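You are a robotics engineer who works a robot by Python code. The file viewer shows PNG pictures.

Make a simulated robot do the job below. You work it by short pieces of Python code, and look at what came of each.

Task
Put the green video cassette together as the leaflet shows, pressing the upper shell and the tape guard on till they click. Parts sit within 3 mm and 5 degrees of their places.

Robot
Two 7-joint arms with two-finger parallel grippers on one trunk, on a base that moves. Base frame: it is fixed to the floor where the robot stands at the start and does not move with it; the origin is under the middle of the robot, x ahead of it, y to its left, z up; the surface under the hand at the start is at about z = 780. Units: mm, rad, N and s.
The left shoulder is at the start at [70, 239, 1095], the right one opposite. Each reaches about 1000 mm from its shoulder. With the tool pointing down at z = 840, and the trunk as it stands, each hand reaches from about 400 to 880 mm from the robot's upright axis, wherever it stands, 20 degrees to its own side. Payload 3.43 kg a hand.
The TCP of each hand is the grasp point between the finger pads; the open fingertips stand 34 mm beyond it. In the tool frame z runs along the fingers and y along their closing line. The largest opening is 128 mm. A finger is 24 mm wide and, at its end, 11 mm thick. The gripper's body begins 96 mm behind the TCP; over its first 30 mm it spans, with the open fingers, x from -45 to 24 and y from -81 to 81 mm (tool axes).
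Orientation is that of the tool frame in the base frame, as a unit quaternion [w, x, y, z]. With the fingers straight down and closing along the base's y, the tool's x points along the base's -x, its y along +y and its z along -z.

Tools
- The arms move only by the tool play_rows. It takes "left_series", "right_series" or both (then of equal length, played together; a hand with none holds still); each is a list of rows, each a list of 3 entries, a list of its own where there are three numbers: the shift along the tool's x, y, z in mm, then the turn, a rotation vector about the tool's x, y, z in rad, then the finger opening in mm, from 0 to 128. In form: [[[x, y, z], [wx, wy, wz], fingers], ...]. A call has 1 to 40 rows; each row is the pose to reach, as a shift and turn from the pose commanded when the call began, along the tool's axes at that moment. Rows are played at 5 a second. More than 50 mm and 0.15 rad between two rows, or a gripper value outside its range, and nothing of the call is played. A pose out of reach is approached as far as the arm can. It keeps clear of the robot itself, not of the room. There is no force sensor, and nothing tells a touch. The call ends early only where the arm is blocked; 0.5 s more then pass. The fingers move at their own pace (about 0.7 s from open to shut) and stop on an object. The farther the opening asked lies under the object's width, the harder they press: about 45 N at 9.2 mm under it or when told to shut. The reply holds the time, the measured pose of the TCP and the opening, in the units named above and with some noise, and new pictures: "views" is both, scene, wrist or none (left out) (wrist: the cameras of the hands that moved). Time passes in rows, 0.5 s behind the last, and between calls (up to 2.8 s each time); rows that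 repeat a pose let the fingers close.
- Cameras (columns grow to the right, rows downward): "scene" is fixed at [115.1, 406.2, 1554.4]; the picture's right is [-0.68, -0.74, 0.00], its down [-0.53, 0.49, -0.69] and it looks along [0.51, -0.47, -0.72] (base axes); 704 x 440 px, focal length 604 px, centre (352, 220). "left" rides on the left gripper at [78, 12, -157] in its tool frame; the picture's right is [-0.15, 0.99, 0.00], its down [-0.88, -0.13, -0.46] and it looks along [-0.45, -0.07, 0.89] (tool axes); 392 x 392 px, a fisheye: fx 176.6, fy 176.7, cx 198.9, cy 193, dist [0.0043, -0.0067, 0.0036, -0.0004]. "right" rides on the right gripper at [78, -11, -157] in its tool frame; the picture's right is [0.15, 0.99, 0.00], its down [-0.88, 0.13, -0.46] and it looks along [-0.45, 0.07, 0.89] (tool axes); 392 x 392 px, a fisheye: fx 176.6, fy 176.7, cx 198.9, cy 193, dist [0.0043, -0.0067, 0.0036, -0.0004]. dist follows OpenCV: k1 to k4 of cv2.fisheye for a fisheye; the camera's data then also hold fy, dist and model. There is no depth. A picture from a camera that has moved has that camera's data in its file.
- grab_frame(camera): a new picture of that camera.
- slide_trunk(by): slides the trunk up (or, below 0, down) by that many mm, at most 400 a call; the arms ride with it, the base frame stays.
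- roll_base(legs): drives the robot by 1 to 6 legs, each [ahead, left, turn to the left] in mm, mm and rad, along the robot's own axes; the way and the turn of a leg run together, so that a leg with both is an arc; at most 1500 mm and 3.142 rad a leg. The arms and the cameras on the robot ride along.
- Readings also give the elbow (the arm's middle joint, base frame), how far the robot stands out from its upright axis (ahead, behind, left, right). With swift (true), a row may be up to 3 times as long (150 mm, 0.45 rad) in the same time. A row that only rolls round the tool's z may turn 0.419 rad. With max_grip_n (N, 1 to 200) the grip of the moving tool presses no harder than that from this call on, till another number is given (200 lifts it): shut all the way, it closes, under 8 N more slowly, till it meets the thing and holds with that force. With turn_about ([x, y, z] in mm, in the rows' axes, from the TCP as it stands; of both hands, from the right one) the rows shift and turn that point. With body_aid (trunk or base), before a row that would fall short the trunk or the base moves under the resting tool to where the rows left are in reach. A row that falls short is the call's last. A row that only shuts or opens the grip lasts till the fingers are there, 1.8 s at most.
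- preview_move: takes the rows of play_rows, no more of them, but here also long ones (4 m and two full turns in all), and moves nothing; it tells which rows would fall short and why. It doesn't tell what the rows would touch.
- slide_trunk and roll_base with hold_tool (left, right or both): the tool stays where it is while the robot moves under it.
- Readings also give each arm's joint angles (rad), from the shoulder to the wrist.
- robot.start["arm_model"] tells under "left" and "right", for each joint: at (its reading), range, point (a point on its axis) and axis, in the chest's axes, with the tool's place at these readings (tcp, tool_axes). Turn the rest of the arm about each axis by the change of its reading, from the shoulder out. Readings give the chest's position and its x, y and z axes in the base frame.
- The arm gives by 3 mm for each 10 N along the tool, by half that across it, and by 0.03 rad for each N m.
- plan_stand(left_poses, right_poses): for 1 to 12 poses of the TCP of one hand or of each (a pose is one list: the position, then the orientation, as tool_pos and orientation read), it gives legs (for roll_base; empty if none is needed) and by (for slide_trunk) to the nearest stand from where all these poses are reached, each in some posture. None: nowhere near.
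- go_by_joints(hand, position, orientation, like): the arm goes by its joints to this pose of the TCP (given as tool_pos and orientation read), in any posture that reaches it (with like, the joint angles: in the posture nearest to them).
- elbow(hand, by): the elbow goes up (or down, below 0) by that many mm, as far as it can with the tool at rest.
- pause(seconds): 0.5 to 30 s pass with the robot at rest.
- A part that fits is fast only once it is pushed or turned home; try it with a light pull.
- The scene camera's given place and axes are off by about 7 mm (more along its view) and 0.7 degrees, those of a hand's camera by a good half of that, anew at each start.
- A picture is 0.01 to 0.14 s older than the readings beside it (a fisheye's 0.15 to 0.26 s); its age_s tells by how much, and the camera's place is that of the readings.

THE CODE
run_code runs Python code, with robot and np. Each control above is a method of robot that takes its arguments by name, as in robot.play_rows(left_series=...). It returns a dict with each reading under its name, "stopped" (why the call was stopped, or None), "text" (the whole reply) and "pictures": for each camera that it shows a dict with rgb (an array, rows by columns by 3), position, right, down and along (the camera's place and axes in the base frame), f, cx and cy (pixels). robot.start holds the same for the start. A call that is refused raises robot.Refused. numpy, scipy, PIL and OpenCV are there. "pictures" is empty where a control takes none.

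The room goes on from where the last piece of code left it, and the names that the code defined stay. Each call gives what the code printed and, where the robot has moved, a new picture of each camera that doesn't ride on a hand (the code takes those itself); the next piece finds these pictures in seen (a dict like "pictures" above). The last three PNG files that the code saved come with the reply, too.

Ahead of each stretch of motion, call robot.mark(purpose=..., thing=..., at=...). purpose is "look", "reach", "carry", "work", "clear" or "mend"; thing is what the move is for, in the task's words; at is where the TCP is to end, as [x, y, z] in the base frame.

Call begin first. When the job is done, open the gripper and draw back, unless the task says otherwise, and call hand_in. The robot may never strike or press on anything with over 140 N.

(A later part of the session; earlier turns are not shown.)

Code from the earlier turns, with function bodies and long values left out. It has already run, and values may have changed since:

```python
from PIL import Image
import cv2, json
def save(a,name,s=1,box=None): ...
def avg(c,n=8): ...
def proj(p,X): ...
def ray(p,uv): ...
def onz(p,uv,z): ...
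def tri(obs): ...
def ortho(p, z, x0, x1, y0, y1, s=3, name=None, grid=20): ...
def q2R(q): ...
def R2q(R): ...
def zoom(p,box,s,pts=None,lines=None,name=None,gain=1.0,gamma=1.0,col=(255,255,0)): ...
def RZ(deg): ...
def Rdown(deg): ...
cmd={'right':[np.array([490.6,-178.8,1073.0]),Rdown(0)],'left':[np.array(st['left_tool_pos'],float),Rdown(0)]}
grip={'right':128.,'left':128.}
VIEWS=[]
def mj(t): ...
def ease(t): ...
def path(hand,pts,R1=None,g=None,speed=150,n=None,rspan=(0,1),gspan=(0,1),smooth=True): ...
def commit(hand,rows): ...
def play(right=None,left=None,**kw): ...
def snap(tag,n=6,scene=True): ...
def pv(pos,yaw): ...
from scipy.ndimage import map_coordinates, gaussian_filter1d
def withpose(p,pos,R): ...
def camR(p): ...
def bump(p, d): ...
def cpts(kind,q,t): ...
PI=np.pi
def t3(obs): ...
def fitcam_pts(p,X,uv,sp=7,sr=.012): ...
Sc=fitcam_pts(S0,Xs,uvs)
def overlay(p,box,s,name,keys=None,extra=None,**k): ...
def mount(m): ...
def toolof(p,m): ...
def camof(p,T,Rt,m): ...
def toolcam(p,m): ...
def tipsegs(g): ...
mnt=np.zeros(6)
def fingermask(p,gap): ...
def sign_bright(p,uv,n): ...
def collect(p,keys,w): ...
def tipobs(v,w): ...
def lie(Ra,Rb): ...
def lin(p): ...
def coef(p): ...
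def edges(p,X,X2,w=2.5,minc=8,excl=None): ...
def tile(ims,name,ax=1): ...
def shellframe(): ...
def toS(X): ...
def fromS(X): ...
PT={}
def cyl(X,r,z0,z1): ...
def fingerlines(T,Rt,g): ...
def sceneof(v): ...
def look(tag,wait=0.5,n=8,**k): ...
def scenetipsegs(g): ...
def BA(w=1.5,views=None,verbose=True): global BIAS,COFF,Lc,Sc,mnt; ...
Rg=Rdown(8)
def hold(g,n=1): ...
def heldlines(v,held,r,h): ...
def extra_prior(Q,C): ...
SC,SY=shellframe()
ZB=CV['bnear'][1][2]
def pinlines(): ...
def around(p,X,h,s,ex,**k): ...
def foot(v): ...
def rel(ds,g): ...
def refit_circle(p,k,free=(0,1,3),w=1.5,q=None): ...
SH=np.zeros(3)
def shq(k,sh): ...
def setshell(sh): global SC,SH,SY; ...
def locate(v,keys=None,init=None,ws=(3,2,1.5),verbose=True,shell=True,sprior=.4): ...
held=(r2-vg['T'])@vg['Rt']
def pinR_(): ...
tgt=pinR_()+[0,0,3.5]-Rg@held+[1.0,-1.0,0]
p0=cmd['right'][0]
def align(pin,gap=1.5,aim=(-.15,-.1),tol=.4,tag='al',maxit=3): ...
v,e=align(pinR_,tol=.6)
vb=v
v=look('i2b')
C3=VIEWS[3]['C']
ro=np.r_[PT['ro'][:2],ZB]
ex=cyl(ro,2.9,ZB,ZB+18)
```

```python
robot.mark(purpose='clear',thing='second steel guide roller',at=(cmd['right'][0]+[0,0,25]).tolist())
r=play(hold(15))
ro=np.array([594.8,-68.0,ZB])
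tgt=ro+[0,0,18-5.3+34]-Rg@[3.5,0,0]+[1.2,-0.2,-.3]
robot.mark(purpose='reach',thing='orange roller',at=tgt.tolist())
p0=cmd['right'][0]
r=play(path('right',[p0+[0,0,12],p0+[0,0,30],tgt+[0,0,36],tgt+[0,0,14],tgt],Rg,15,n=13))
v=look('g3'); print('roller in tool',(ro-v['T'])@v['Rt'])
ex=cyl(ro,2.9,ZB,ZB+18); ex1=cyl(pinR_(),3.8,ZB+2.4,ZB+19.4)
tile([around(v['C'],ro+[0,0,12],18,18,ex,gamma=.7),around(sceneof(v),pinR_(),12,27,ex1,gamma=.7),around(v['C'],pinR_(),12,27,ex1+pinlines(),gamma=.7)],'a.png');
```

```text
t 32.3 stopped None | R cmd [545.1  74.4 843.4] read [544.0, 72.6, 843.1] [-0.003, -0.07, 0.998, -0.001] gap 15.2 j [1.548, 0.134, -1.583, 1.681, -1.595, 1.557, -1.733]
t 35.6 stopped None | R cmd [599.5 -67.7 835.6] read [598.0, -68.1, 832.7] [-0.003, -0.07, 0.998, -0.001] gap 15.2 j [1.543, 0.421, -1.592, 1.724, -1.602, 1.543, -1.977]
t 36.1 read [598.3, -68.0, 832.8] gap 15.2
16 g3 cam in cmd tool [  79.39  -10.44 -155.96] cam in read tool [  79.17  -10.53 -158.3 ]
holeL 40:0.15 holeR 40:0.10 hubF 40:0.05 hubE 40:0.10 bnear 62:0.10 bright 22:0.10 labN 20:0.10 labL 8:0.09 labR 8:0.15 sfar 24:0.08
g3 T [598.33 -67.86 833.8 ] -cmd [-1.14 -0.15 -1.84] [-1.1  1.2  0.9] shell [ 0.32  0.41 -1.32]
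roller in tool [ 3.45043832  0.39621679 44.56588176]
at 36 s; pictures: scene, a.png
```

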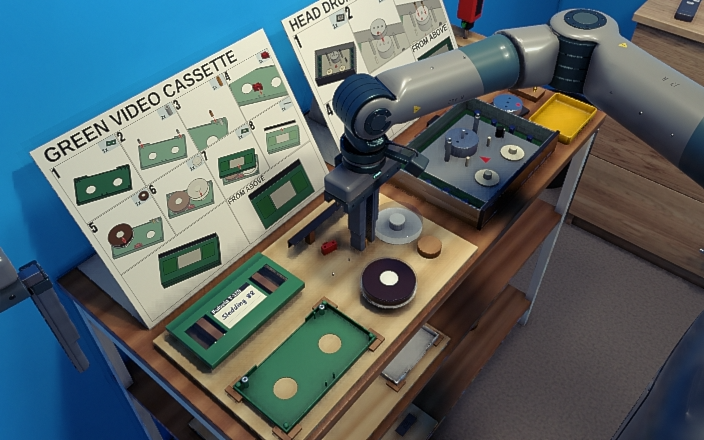

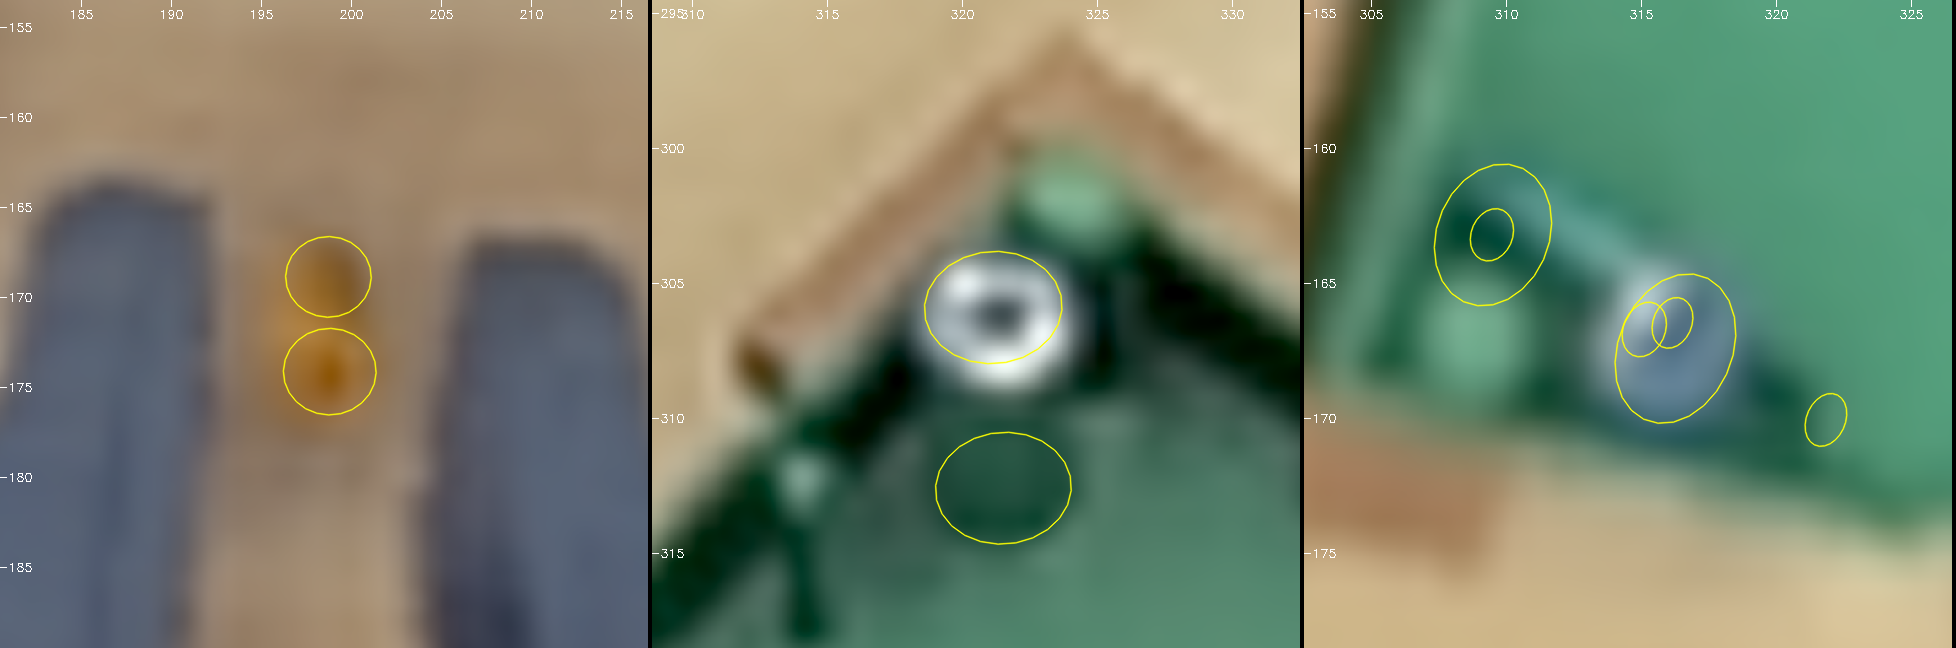

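```python
c=np.array([0,0.2,1.4])
r=play(rel([c],15)+rel([c],0)*4)
v=look('g3c'); held=(ro-v['T'])@v['Rt']; print('held',held); vg=v
around(v['C'],ro+[0,0,12],18,18,ex,gamma=.7)
im1=around(v['C'],ro+[0,0,12],18,18,ex,gamma=.7)
def pinO_(): return fromS([45.8,-64.7,ZB+16.9])
held[1]=0
if 3<r['right_finger_gap']<8:
    tgt=pinO_()+[0,0,4]-Rg@held+[1.8,0.5,0.5]
    robot.mark(purpose='carry',thing='orange roller onto the inner right pin',at=(tgt-[0,0,12]).tolist())
    p0=cmd['right'][0]
    r=play(path('right',[p0+[0,0,14],p0+[0,0,42],tgt+[0,0,20],tgt],Rg,0,n=12))
    v=look('h3'); print('foot-pin',(foot(v)-pinO_())@RZ(SY))
    ex=pinlines()+heldlines(v,held,2.9,18)
    tile([im1,around(v['C'],pinO_(),18,18,ex,gamma=.7),around(sceneof(v),pinO_(),18,18,ex,gamma=.7)],'a.png');
```

```text
t 37.5 stopped None | R cmd [599.5 -67.5 837. ] read [599.5, -66.6, 833.9] [-0.001, -0.07, 0.998, 0.0] gap 5.7 j [1.545, 0.422, -1.59, 1.724, -1.602, 1.543, -1.977]
t 38.0 read [599.5, -66.6, 833.9] gap 5.7
17 g3c cam in cmd tool [  79.5   -11.94 -157.56] cam in read tool [  79.99  -12.78 -160.54]
holeL 40:0.14 holeR 40:0.13 hubF 40:0.10 hubE 40:0.10 bnear 63:0.10 bright 22:0.05 labN 20:0.05 labL 7:0.10 labR 8:0.09 sfar 24:0.06
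g3c T [598.69 -67.99 835.26] -cmd [-0.77 -0.48 -1.78] [ 2.1 -1.   1.2] shell [ 0.34  0.48 -1.31]
held [ 3.91723064  0.44574753 46.01550088]
t 41.2 stopped None | R cmd [545.1  88.3 856.7] read [544.1, 88.5, 856.4] [-0.001, -0.07, 0.998, 0.0] gap 5.7 j [1.585, 0.099, -1.588, 1.648, -1.562, 1.55, -1.733]
t 41.7 read [544.3, 88.4, 856.6] gap 5.7
18 h3 cam in cmd tool [  79.2   -11.07 -157.75] cam in read tool [  78.75  -11.24 -157.64]
holeL 40:0.08 holeR 40:0.14 hubF 40:0.06 hubE 40:0.12 bnear 78:0.10 bright 19:0.10 labL 4:0.18 sfar 17:0.08
h3 T [543.69  89.01 857.13] -cmd [-1.4   0.72  0.48] [ 2.2 -0.3  0.9] shell [ 0.28  0.47 -1.67]
foot-pin [0.67678584 1.27230275 4.97466693]
at 42 s; pictures: scene, a.png
```

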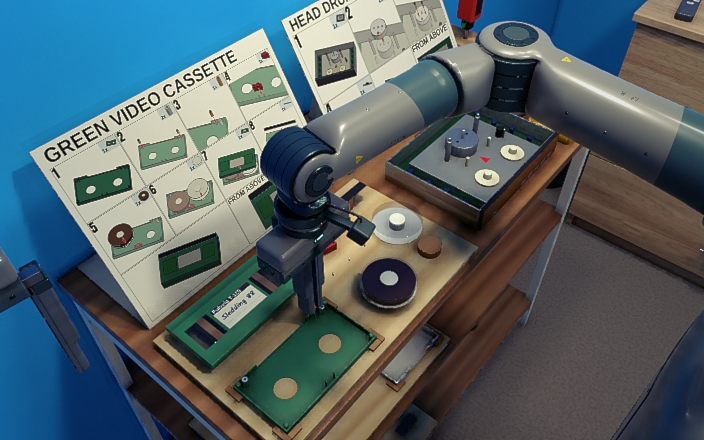

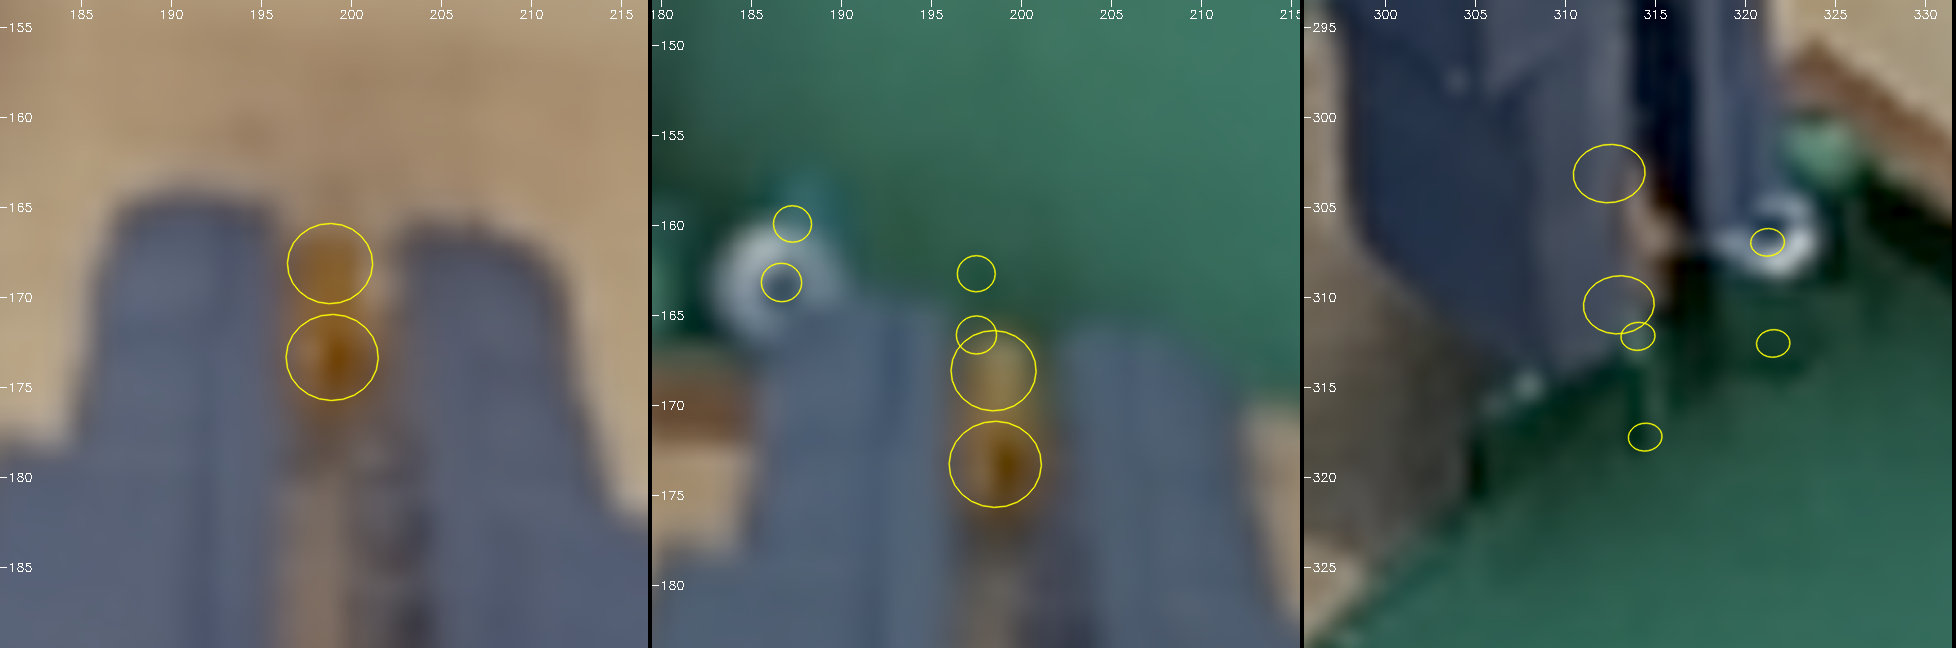

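```python
held[1]=0.2
v,e=align(pinO_,gap=1.8,aim=(0,0),tol=.55)
if np.hypot(e[0],e[1])<.55:
    c=-RZ(SY)@np.array([e[0],e[1],0]); dz=e[2]+7.3
    r=play(rel([c+[0,0,-.3],c+[0,0,-.25*dz],c+[0,0,-.5*dz],c+[0,0,-.8*dz],c+[0,0,-dz]],0))
    vb=v; v=look('i3'); print('foot-pin',(foot(v)-pinO_())@RZ(SY))
    ex=pinlines()+heldlines(v,held,2.9,18)
    tile([zoom(vb['R'],(186,158,212,184),24,gamma=.7),zoom(v['R'],(186,158,212,184),24,gamma=.7),around(sceneof(v),pinO_(),13,24,ex,gamma=.7)],'a.png');
```

```text
t 42.4 stopped None | R cmd [544.6  86.7 853.5] read [542.9, 86.1, 854.2] [-0.001, -0.07, 0.998, 0.0] gap 5.7 j [1.583, 0.105, -1.59, 1.655, -1.566, 1.548, -1.731]
t 42.9 read [543.6, 86.7, 853.8] gap 5.7
19 al cam in cmd tool [  79.5   -12.29 -157.72] cam in read tool [  78.81  -12.34 -157.24]
holeL 40:0.13 holeR 40:0.12 hubF 40:0.05 hubE 40:0.10 bnear 78:0.09 bright 19:0.10 sfar 18:0.08
al T [543.66  87.06 854.42] -cmd [-0.95  0.32  0.94] [1.2 1.  0.7] shell [ 0.31  0.44 -1.19]
foot-pin [ 0.27 -0.48  2.27]
t 43.6 stopped None | R cmd [544.3  87.2 853. ] read [542.5, 86.0, 852.6] [-0.001, -0.07, 0.998, 0.0] gap 5.7 j [1.581, 0.105, -1.592, 1.655, -1.567, 1.546, -1.731]
t 44.1 read [542.5, 85.8, 852.4] gap 5.7
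20 al cam in cmd tool [  79.3   -11.75 -157.7 ] cam in read tool [  77.65  -10.59 -158.15]
holeL 40:0.09 holeR 40:0.12 hubF 40:0.08 hubE 40:0.12 bnear 78:0.06 bright 19:0.05 labN 4:0.17 sfar 18:0.10
al T [543.18  86.54 853.26] -cmd [-1.11 -0.63  0.25] [0.2 1.3 0.9] shell [ 0.26  0.31 -1.25]
foot-pin [-0.24 -0.85  1.11]
t 44.6 stopped None | R cmd [544.4  88.  853.7] read [542.5, 85.8, 851.9] [-0.001, -0.07, 0.998, 0.0] gap 5.7 j [1.58, 0.103, -1.593, 1.655, -1.567, 1.546, -1.73]
t 45.1 read [542.4, 86.0, 852.2] gap 5.7
21 al cam in cmd tool [  80.8   -13.64 -155.9 ] cam in read tool [  78.84  -11.83 -157.24]
holeL 40:0.08 holeR 40:0.11 hubF 40:0.05 hubE 40:0.10 bnear 77:0.10 bright 18:0.12 sfar 18:0.13
al T [542.73  87.3  852.62] -cmd [-1.68 -0.74 -1.07] [1.5 0.3 0.8] shell [ 0.29  0.37 -1.15]
foot-pin [-0.57 -0.03  0.47]
at 45 s; pictures: scene
```

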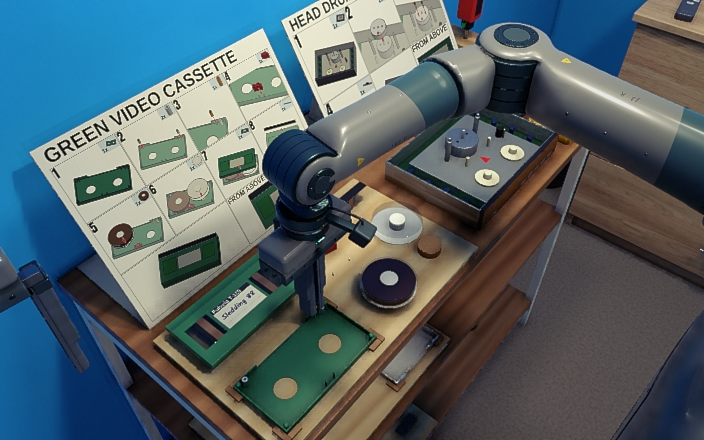

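```python
c=-RZ(SY)@np.array([e[0],e[1],0]); dz=e[2]+7
r=play(rel([c+[0,0,-.3],c+[0,0,-.25*dz],c+[0,0,-.5*dz],c+[0,0,-.8*dz],c+[0,0,-dz]],0))
vb=v; v=look('i3'); print('foot-pin',(foot(v)-pinO_())@RZ(SY))
ex=pinlines()+heldlines(v,held,2.9,18)
tile([zoom(vb['R'],(186,158,212,184),24,gamma=.7),zoom(v['R'],(186,158,212,184),24,gamma=.7),around(sceneof(v),pinO_(),13,24,ex,gamma=.7)],'a.png');
```

```text
t 46.6 stopped None | R cmd [545.   88.2 846.2] read [543.5, 88.0, 844.7] [-0.003, -0.07, 0.998, -0.001] gap 5.7 j [1.569, 0.098, -1.599, 1.644, -1.574, 1.543, -1.737]
t 47.1 read [543.5, 88.0, 844.7] gap 5.7
22 i3 cam in cmd tool [  79.07  -10.26 -157.48] cam in read tool [  78.25  -10.54 -158.66]
holeL 40:0.10 holeR 40:0.11 hubF 40:0.05 hubE 40:0.15 bnear 76:0.10 bright 16:0.15 sfar 17:0.12
i3 T [543.34  88.11 845.69] -cmd [-1.63 -0.05 -0.53] [-1.4  4.2  1. ] shell [ 0.46  0.39 -0.81]
foot-pin [-0.24270106  0.55807244 -6.44339867]
at 47 s; pictures: scene, a.png
```

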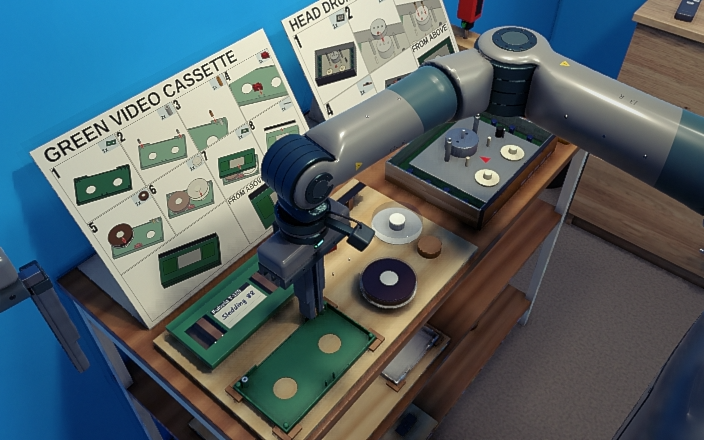

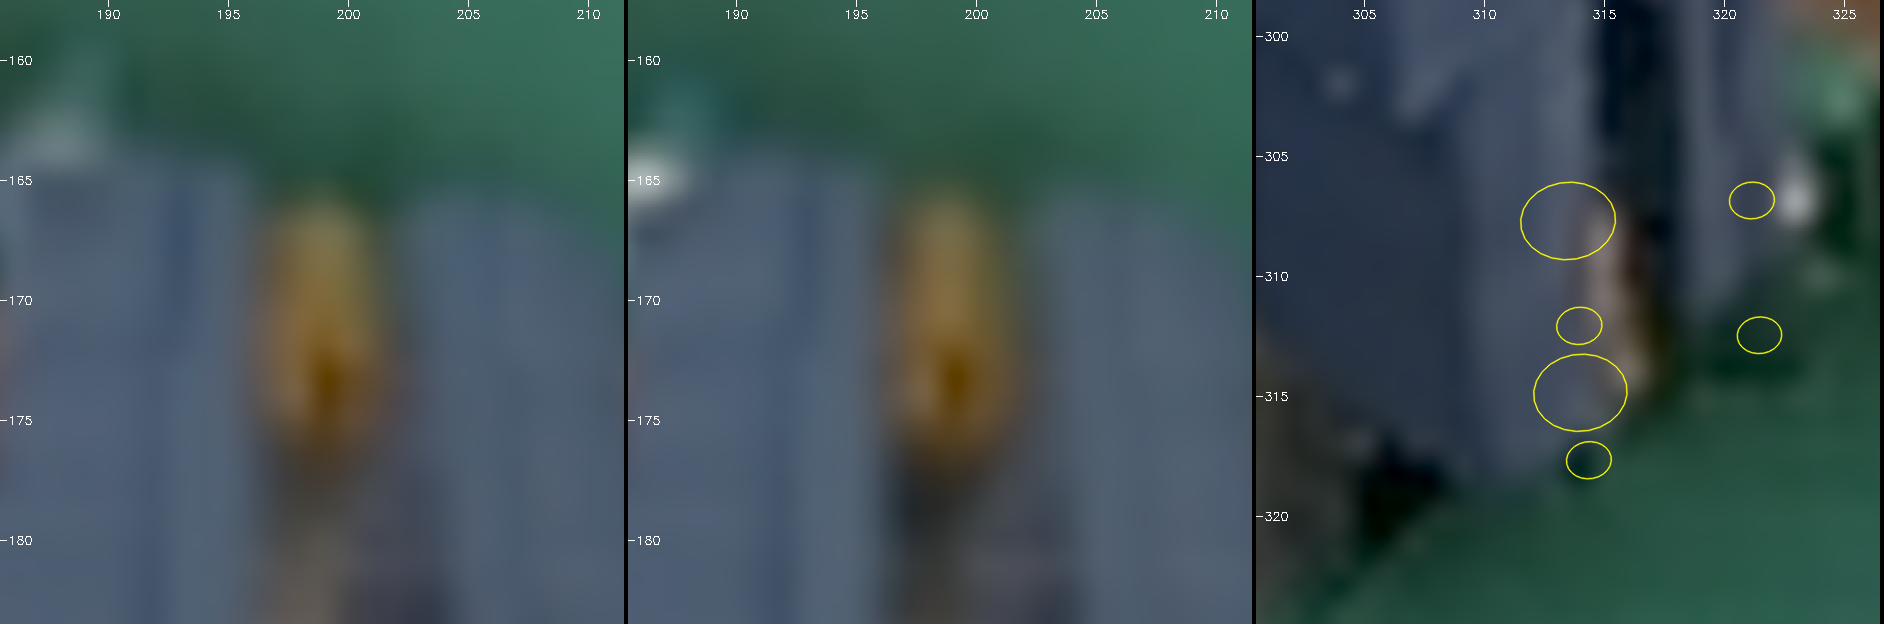

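```python
Xl=np.array([625,-20,797.])
ims=[around(p,Xl,h,440/(2*h),[],gamma=.8) for p,h in((Sc,14),(VIEWS[1]['C'],12),(VIEWS[6]['C'],14),(VIEWS[11]['C'],18))]
ims2=[around(p,Xl,h,440/(2*h),[],gamma=.8) for p,h in((VIEWS[15]['C'],18),(VIEWS[18]['C'],18),(VIEWS[22]['C'],18),(VIEWS[16]['C'],22))]
tile([tile(ims,None),tile(ims2,None)],'a.png',0)
# the leaflet's step 4 and 5, squared up
src=np.float32([[30,152.5],[262.6,28.4],[333.6,182],[149.5,329]])
H=cv2.getPerspectiveTransform(src,np.float32([[0,0],[1800,0],[1800,1300],[0,1300]]))
Image.fromarray(cv2.warpPerspective(VIEWS[1]['S']['rgb'],H,(1800,1300),flags=cv2.INTER_CUBIC)).save('b.png')
```

```text
at 47 s; pictures: a.png, b.png
```

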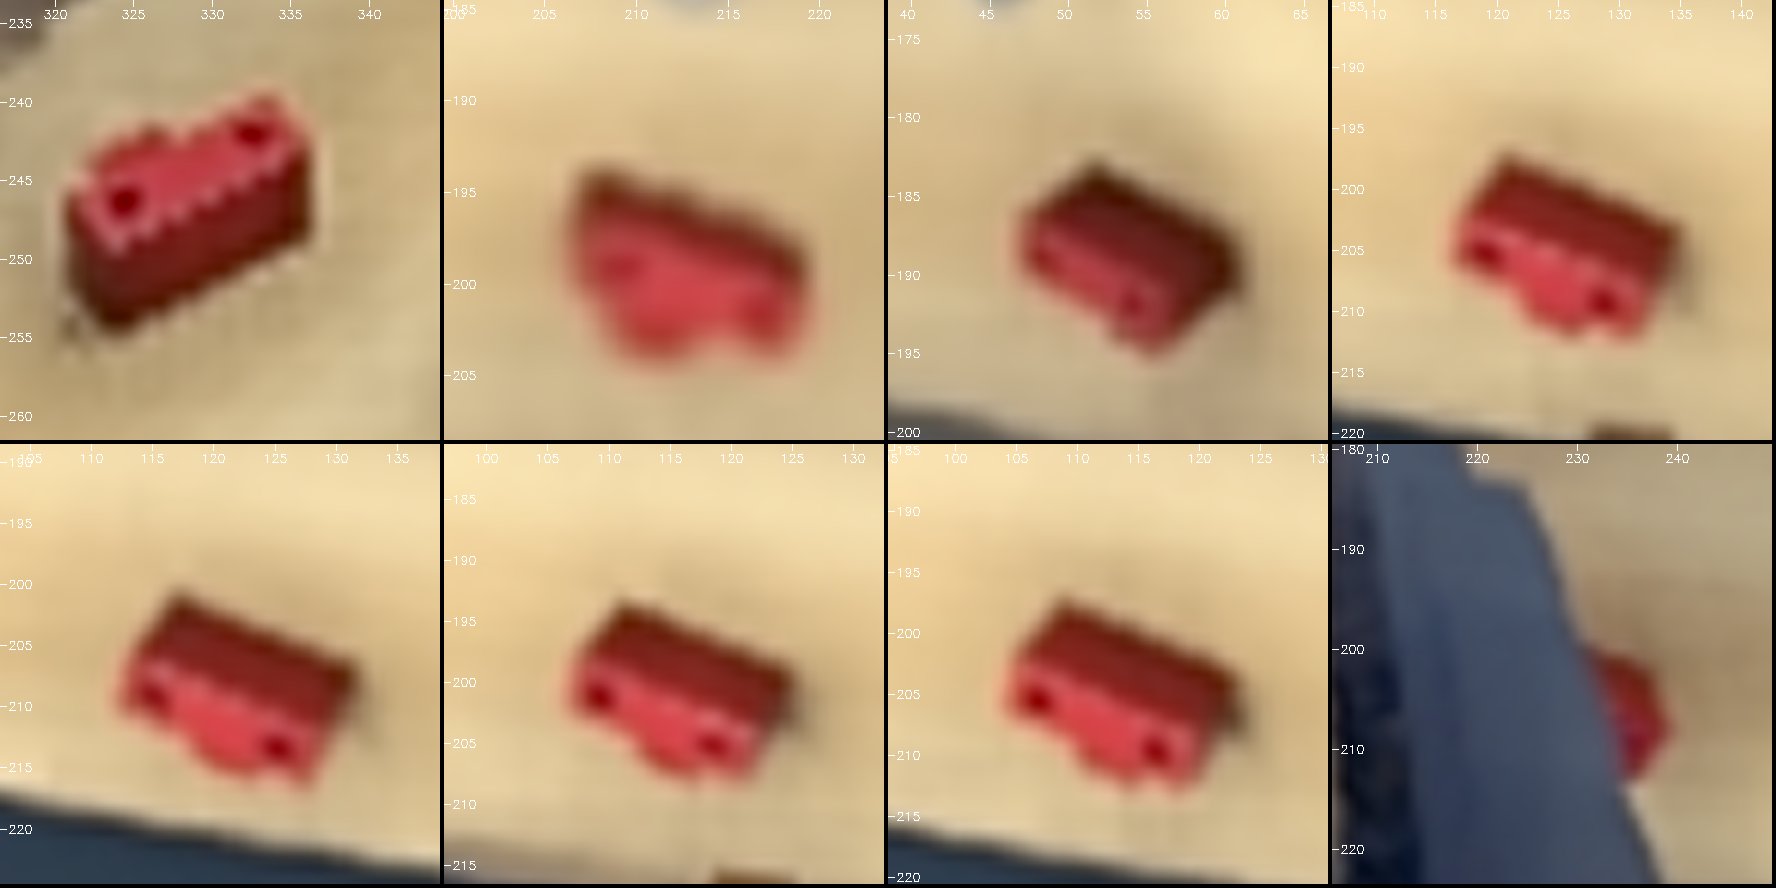

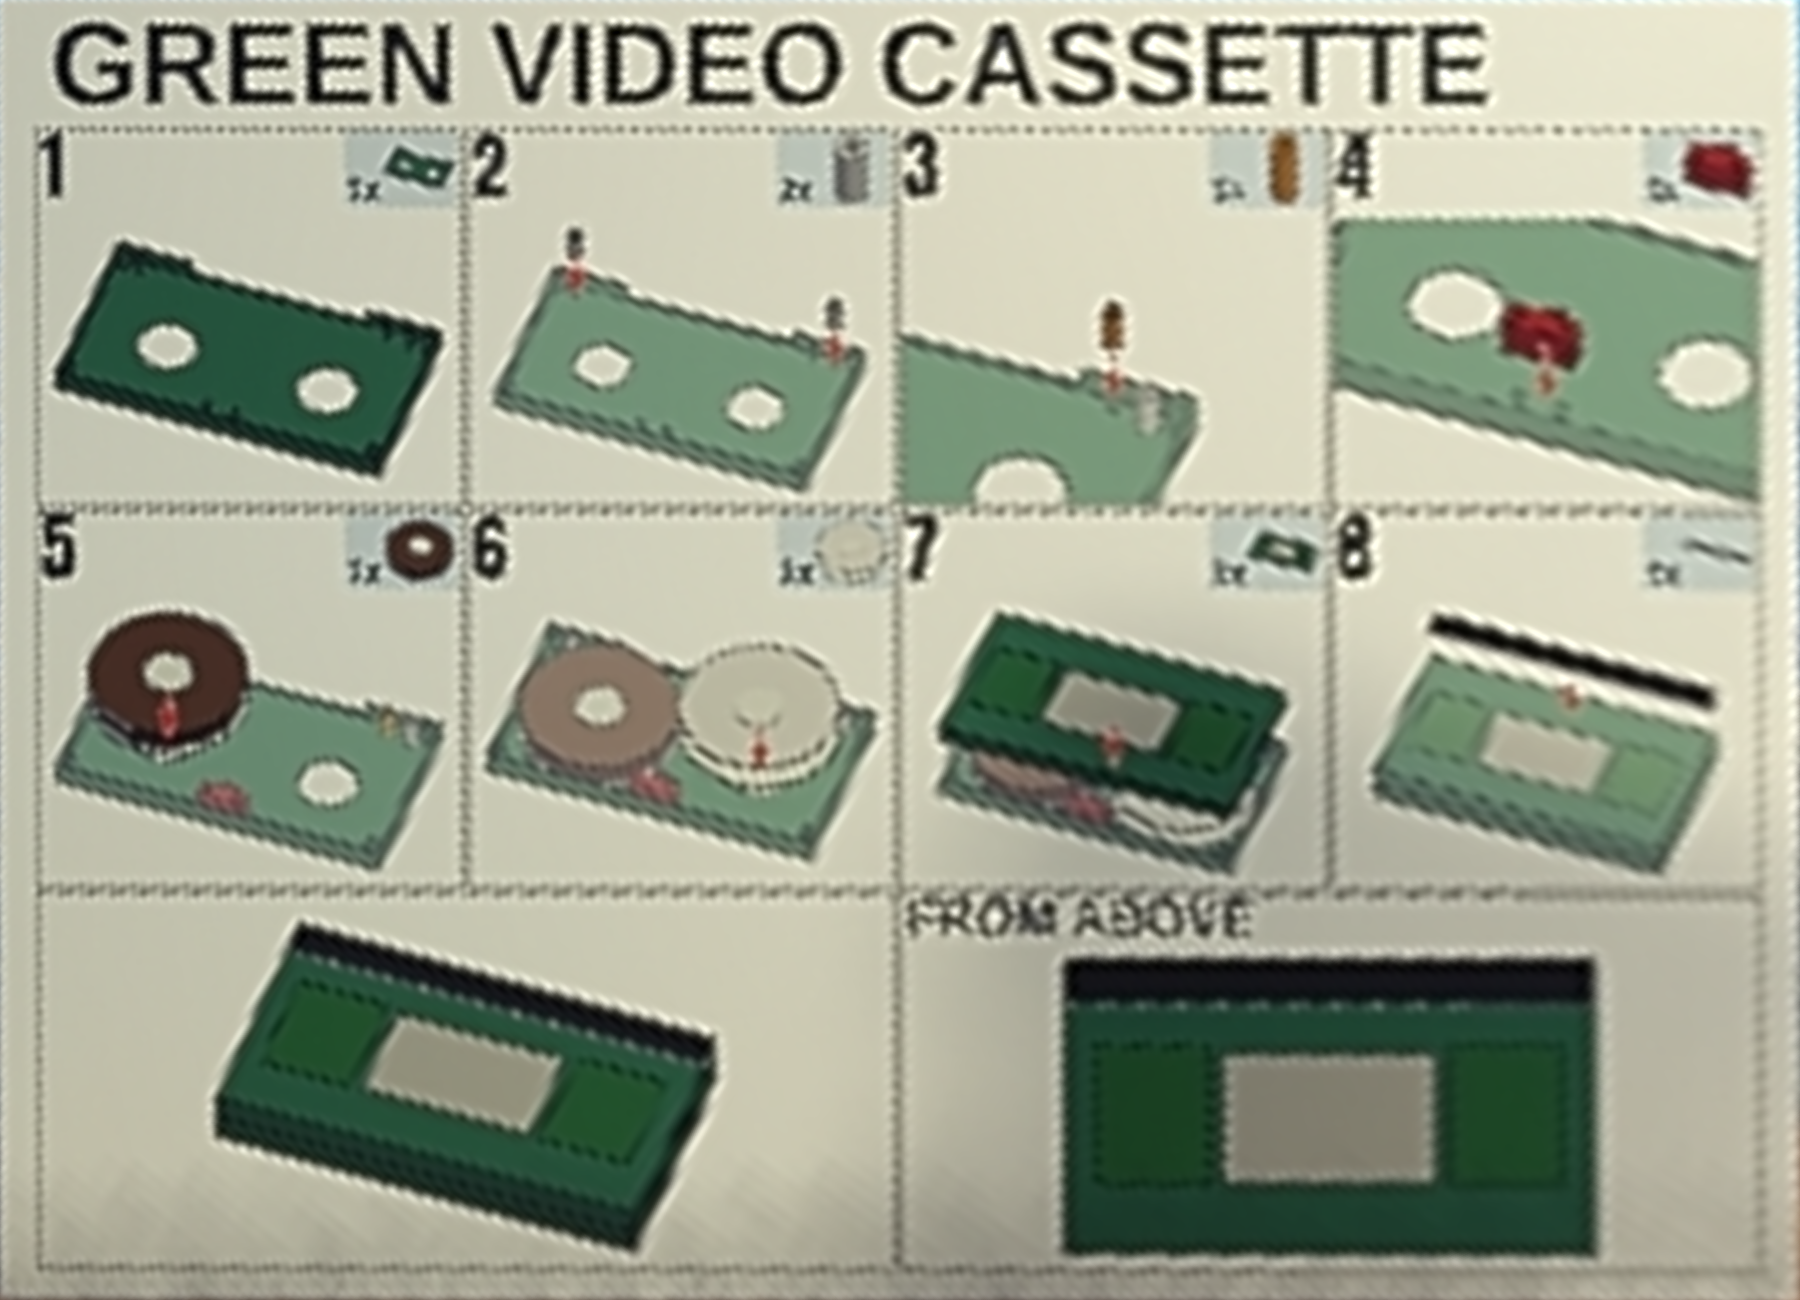

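```python
from scipy.optimize import minimize
from scipy.ndimage import gaussian_filter
def spot(p,uv,ch=1,sg=.7,sign=1):
    g=p['rgb'].astype(float)@np.array(ch) if not np.isscalar(ch) else p['rgb'][...,ch].astype(float)
    g=gaussian_filter(g,sg)*sign
    s=minimize(lambda x:map_coordinates(g,[[x[1]],[x[0]]],order=3)[0],uv,method='Nelder-Mead',options={'initial_simplex':[uv,np.add(uv,[.3,0]),np.add(uv,[0,.3])],'xatol':.01})
    return s.x
o={Sc_i:None for Sc_i in ()}
OB=[(Sc,(324.4,246.3),(332.5,242.1)),(VIEWS[11]['C'],(128.7,209.3),(119.2,205.3)),(VIEWS[15]['C'],(125.2,213.3),(115.2,209.1)),(VIEWS[18]['C'],(118.4,205.1),(109.2,201.3)),(VIEWS[22]['C'],(116.5,209.6),(106.8,205.5)),(VIEWS[1]['C'],(216.9,201.4),(208.9,199.1))]
HL=[]
for j in(1,2):
    X,e=tri([(b[0],np.array(b[j])) for b in OB]); print(np.round(X,2),e); HL.append(X)
lc=(HL[0]+HL[1])/2; d=HL[0]-HL[1]; ly=np.degrees(np.arctan2(-d[0],d[1])); print(lc,np.linalg.norm(d),ly)
LH=14.
def locklines(c,yaw,z0,W=24.6,D=9.4):
    o=np.array([[-D/2,W/2],[-D/2,-W/2],[D/2,-W/2],[D/2,-4],[D/2+4,-4],[D/2+4,4],[D/2,4],[D/2,W/2],[-D/2,W/2]])
    f=lambda P,z:np.c_[P,np.zeros(len(P))]@RZ(yaw).T+[c[0],c[1],z]
    L=[f(o,z0+LH),f(o[[7,0,1,2]],z0)]
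    for s in(1,-1): L.append(cpts('c',np.r_[f(np.array([[0,8.05*s]]),z0+LH)[0],1.7],np.linspace(0,2*PI,13)))
    return L
ex=locklines(lc,ly,ZB)
tile([around(p,Xl,h,480/(2*h),ex,gamma=.8) for p,h in((Sc,12),(VIEWS[1]['C'],10),(VIEWS[11]['C'],14),(VIEWS[22]['C'],14))],'a.png');
```

```text
[628.17 -10.03 805.19] [array([0.3, 0. ]), array([ 0.1, -0.1]), array([-0.1,  0. ]), array([ 0.3, -0.1]), array([-0.1, -0. ]), array([-0. ,  0.4])]
[627.32 -26.64 803.51] [array([0.2, 0.1]), array([-0.1, -0. ]), array([-0.1,  0.1]), array([ 0.1, -0.1]), array([0.1, 0. ]), array([0. , 0.3])]
[627.74104794 -18.33770844 804.34665986] 16.718214237625652 -2.9361214870659276
at 47 s; pictures: a.png
```

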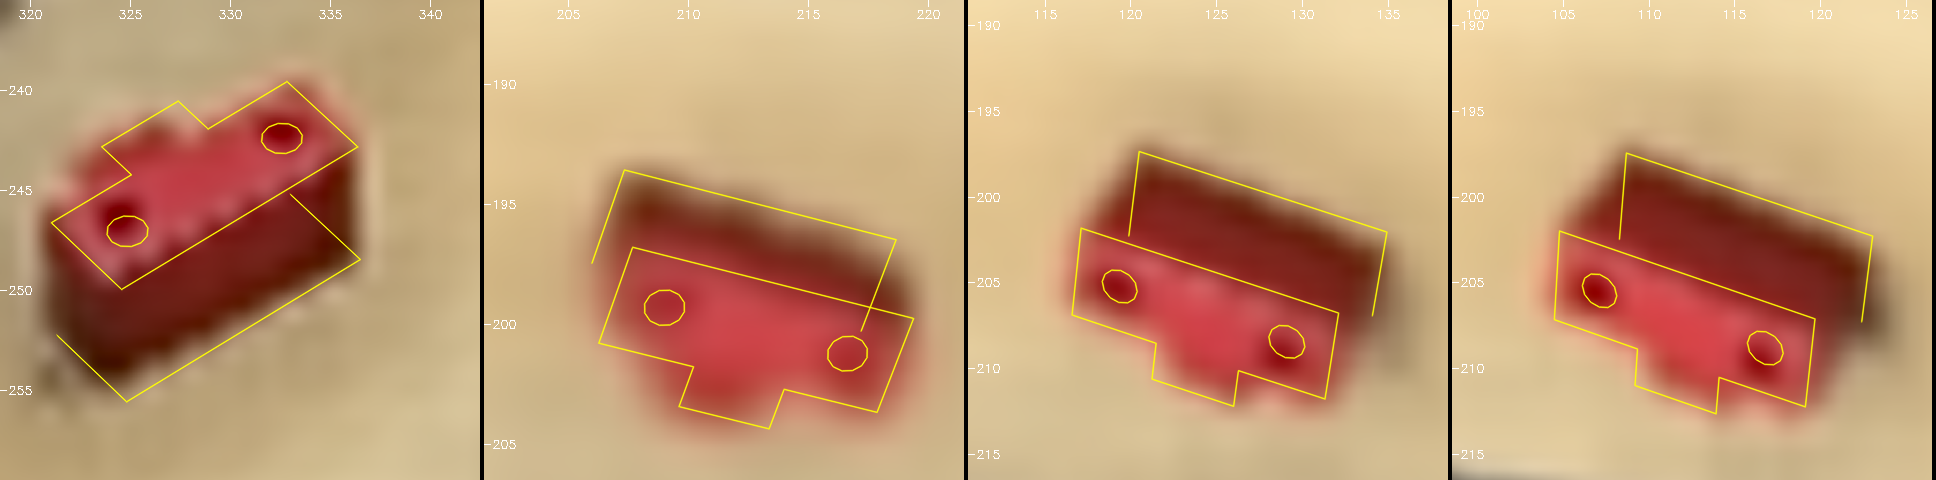

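```python
r=play(rel([[0,-.3,-1.0],[0,-.4,-1.6]],0))
robot.mark(purpose='clear',thing='orange roller',at=(cmd['right'][0]+[0,0,25]).tolist())
r=play(hold(13))
LH=14.5; lc=np.array([628.2,-18.3,ZB]); ly=-4.5; Rl_=Rdown(ly)
tgt=lc+[0,0,LH-6+34]-Rl_@[5,0,0]+[1.3,0.1,0.3]
robot.mark(purpose='reach',thing='red reel lock',at=tgt.tolist())
p0=cmd['right'][0]
r=play(path('right',[p0+[0,0,12],p0+[0,0,30],tgt+[-6,0,42],tgt+[0,0,14],tgt],Rl_,34,n=13,rspan=(.2,.75),gspan=(.25,.6)))
v=look('g4'); print('lock in tool',(lc-v['T'])@v['Rt'])
ex=locklines(lc,ly,ZB); ex1=cyl(pinO_(),2.9,ZB+2.4,ZB+20.4)
tile([around(v['C'],lc+[0,0,10],22,16,ex,gamma=.7),around(sceneof(v),pinO_(),11,27,ex1,gamma=.7),around(v['C'],pinO_(),11,27,ex1,gamma=.7)],'a.png');
```

```text
t 47.6 stopped None | R cmd [545.   87.8 844.6] read [543.4, 88.0, 844.7] [-0.002, -0.07, 0.998, -0.001] gap 5.7 j [1.569, 0.099, -1.6, 1.646, -1.576, 1.541, -1.735]
t 48.2 stopped None | R cmd [545.   87.8 844.6] read [545.0, 87.9, 844.4] [-0.002, -0.07, 0.998, -0.001] gap 12.8 j [1.569, 0.099, -1.599, 1.641, -1.573, 1.543, -1.74]
t 51.4 stopped None | R cmd [634.5 -18.6 832. ] read [631.8, -18.4, 830.7] [0.0, 0.037, 0.999, 0.0] gap 33.9 j [1.546, 0.284, -1.602, 1.531, -1.595, 1.529, -1.822]
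t 51.9 read [631.2, -19.9, 830.5] gap 33.9
23 g4 cam in cmd tool [  80.19  -12.04 -155.26] cam in read tool [  77.06  -10.13 -156.8 ]
holeL 15:0.08 holeR 40:0.09 hubF 40:0.05 hubE 40:0.05 bnear 37:0.14 bright 20:0.06 labN 20:0.05 labL 8:0.12 labR 8:0.13 sfar 23:0.20
g4 T [632.56 -19.26 830.39] -cmd [-1.92 -0.67 -1.64] [ 0.7 -0.5  5.1] shell [ 0.48 -0.12 -1.5 ]
lock in tool [ 4.44214624  0.60613586 41.1538851 ]
at 52 s; pictures: scene, a.png
```

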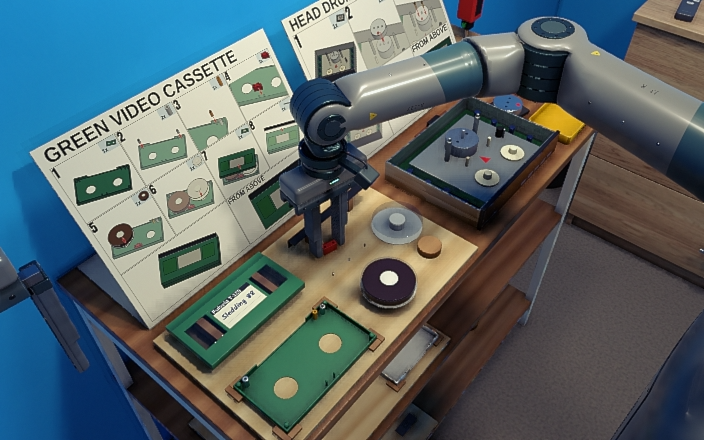

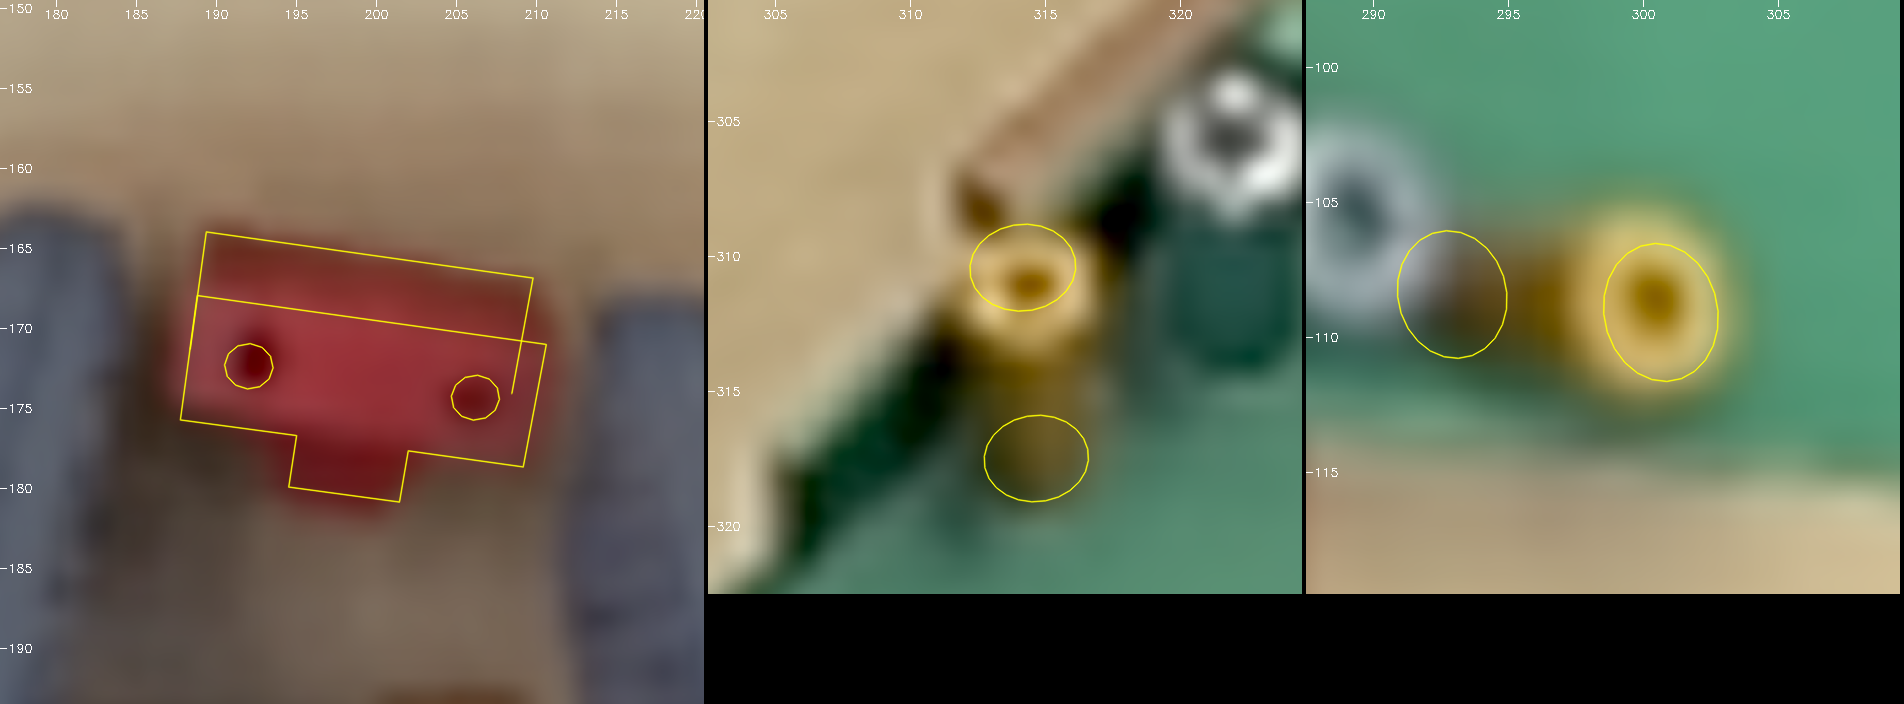

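```python
c=Rl_@np.array([-0.8,0.5,0])+[0,0,1.0]
r=play(rel([c],34)+rel([c],0)*4,max_grip_n=15)
v=look('g4c'); vg=v
h1=spot(v['R'],(192.3,171.6),0); h2=spot(v['R'],(206,174),0); print(h1,h2)
def lockheld(v,zt):
    tc=toolcam(v['R'],mnt); out=[]
    for uv in((192.3,171.6),(206,174)):
        h=spot(v['R'],uv,0); out.append(onz(tc,h,zt))
    c=(out[0]+out[1])/2; d=out[1]-out[0]; return c,np.linalg.norm(d),np.degrees(np.arctan2(-d[0],d[1]))
zt=v['T'][2]-(ZB+LH); print(lockheld(v,zt),(lc-v['T'])@v['Rt'])
def box(x0,x1,y0,y1,z): return fromS(np.array([[x0,y0,z],[x1,y0,z],[x1,y1,z],[x0,y1,z],[x0,y0,z]]))
def dense(L,n=12): return np.concatenate([np.linspace(a,b,n) for a,b in zip(L[:-1],L[1:])])
sh_now=SH.copy(); setshell([0,0,0])
ex=[dense(box(-52,52,-94,94,ZB+12.5)),dense(box(-52,52,-94,94,ZB))]
a=overlay(Sc,(225,292,385,440),7,None,keys=[],extra=ex,gamma=.8); b=overlay(VIEWS[6]['C'],(75,78,235,178),7,None,keys=[],extra=ex,gamma=.8); setshell(sh_now)
Image.fromarray(a).save('a.png'); Image.fromarray(b).save('b.png'); zoom(v['R'],(178,150,222,194),18,name='c.png',gamma=.7);
```

```text
t 53.6 stopped None | R cmd [635.3 -18.2 833. ] read [634.2, -19.2, 832.5] [-0.002, 0.04, 0.999, -0.001] gap 25.2 j [1.546, 0.281, -1.602, 1.52, -1.592, 1.534, -1.824]
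t 54.1 read [634.1, -19.2, 832.5] gap 25.2
24 g4c cam in cmd tool [  80.13  -10.66 -157.66] cam in read tool [  79.29   -9.97 -158.03]
holeL 15:0.10 holeR 40:0.09 hubF 40:0.10 hubE 40:0.05 bnear 38:0.10 bright 20:0.10 labN 20:0.09 labL 8:0.13 labR 8:0.10 sfar 24:0.12
g4c T [633.94 -18.53 831.73] -cmd [-1.38 -0.37 -1.3 ] [-2.   3.   0.6] shell [ 0.52 -0.3  -1.45]
[187.01442778 170.95848117] [206.40681486 173.79868984]
(array([ 4.75360136, -2.17118293, 27.99739309]), np.float64(22.175271082757355), np.float64(0.8017476285355467)) [ 5.62532708 -0.12774818 42.51362501]
at 54 s; pictures: scene, a.png, b.png, c.png
```

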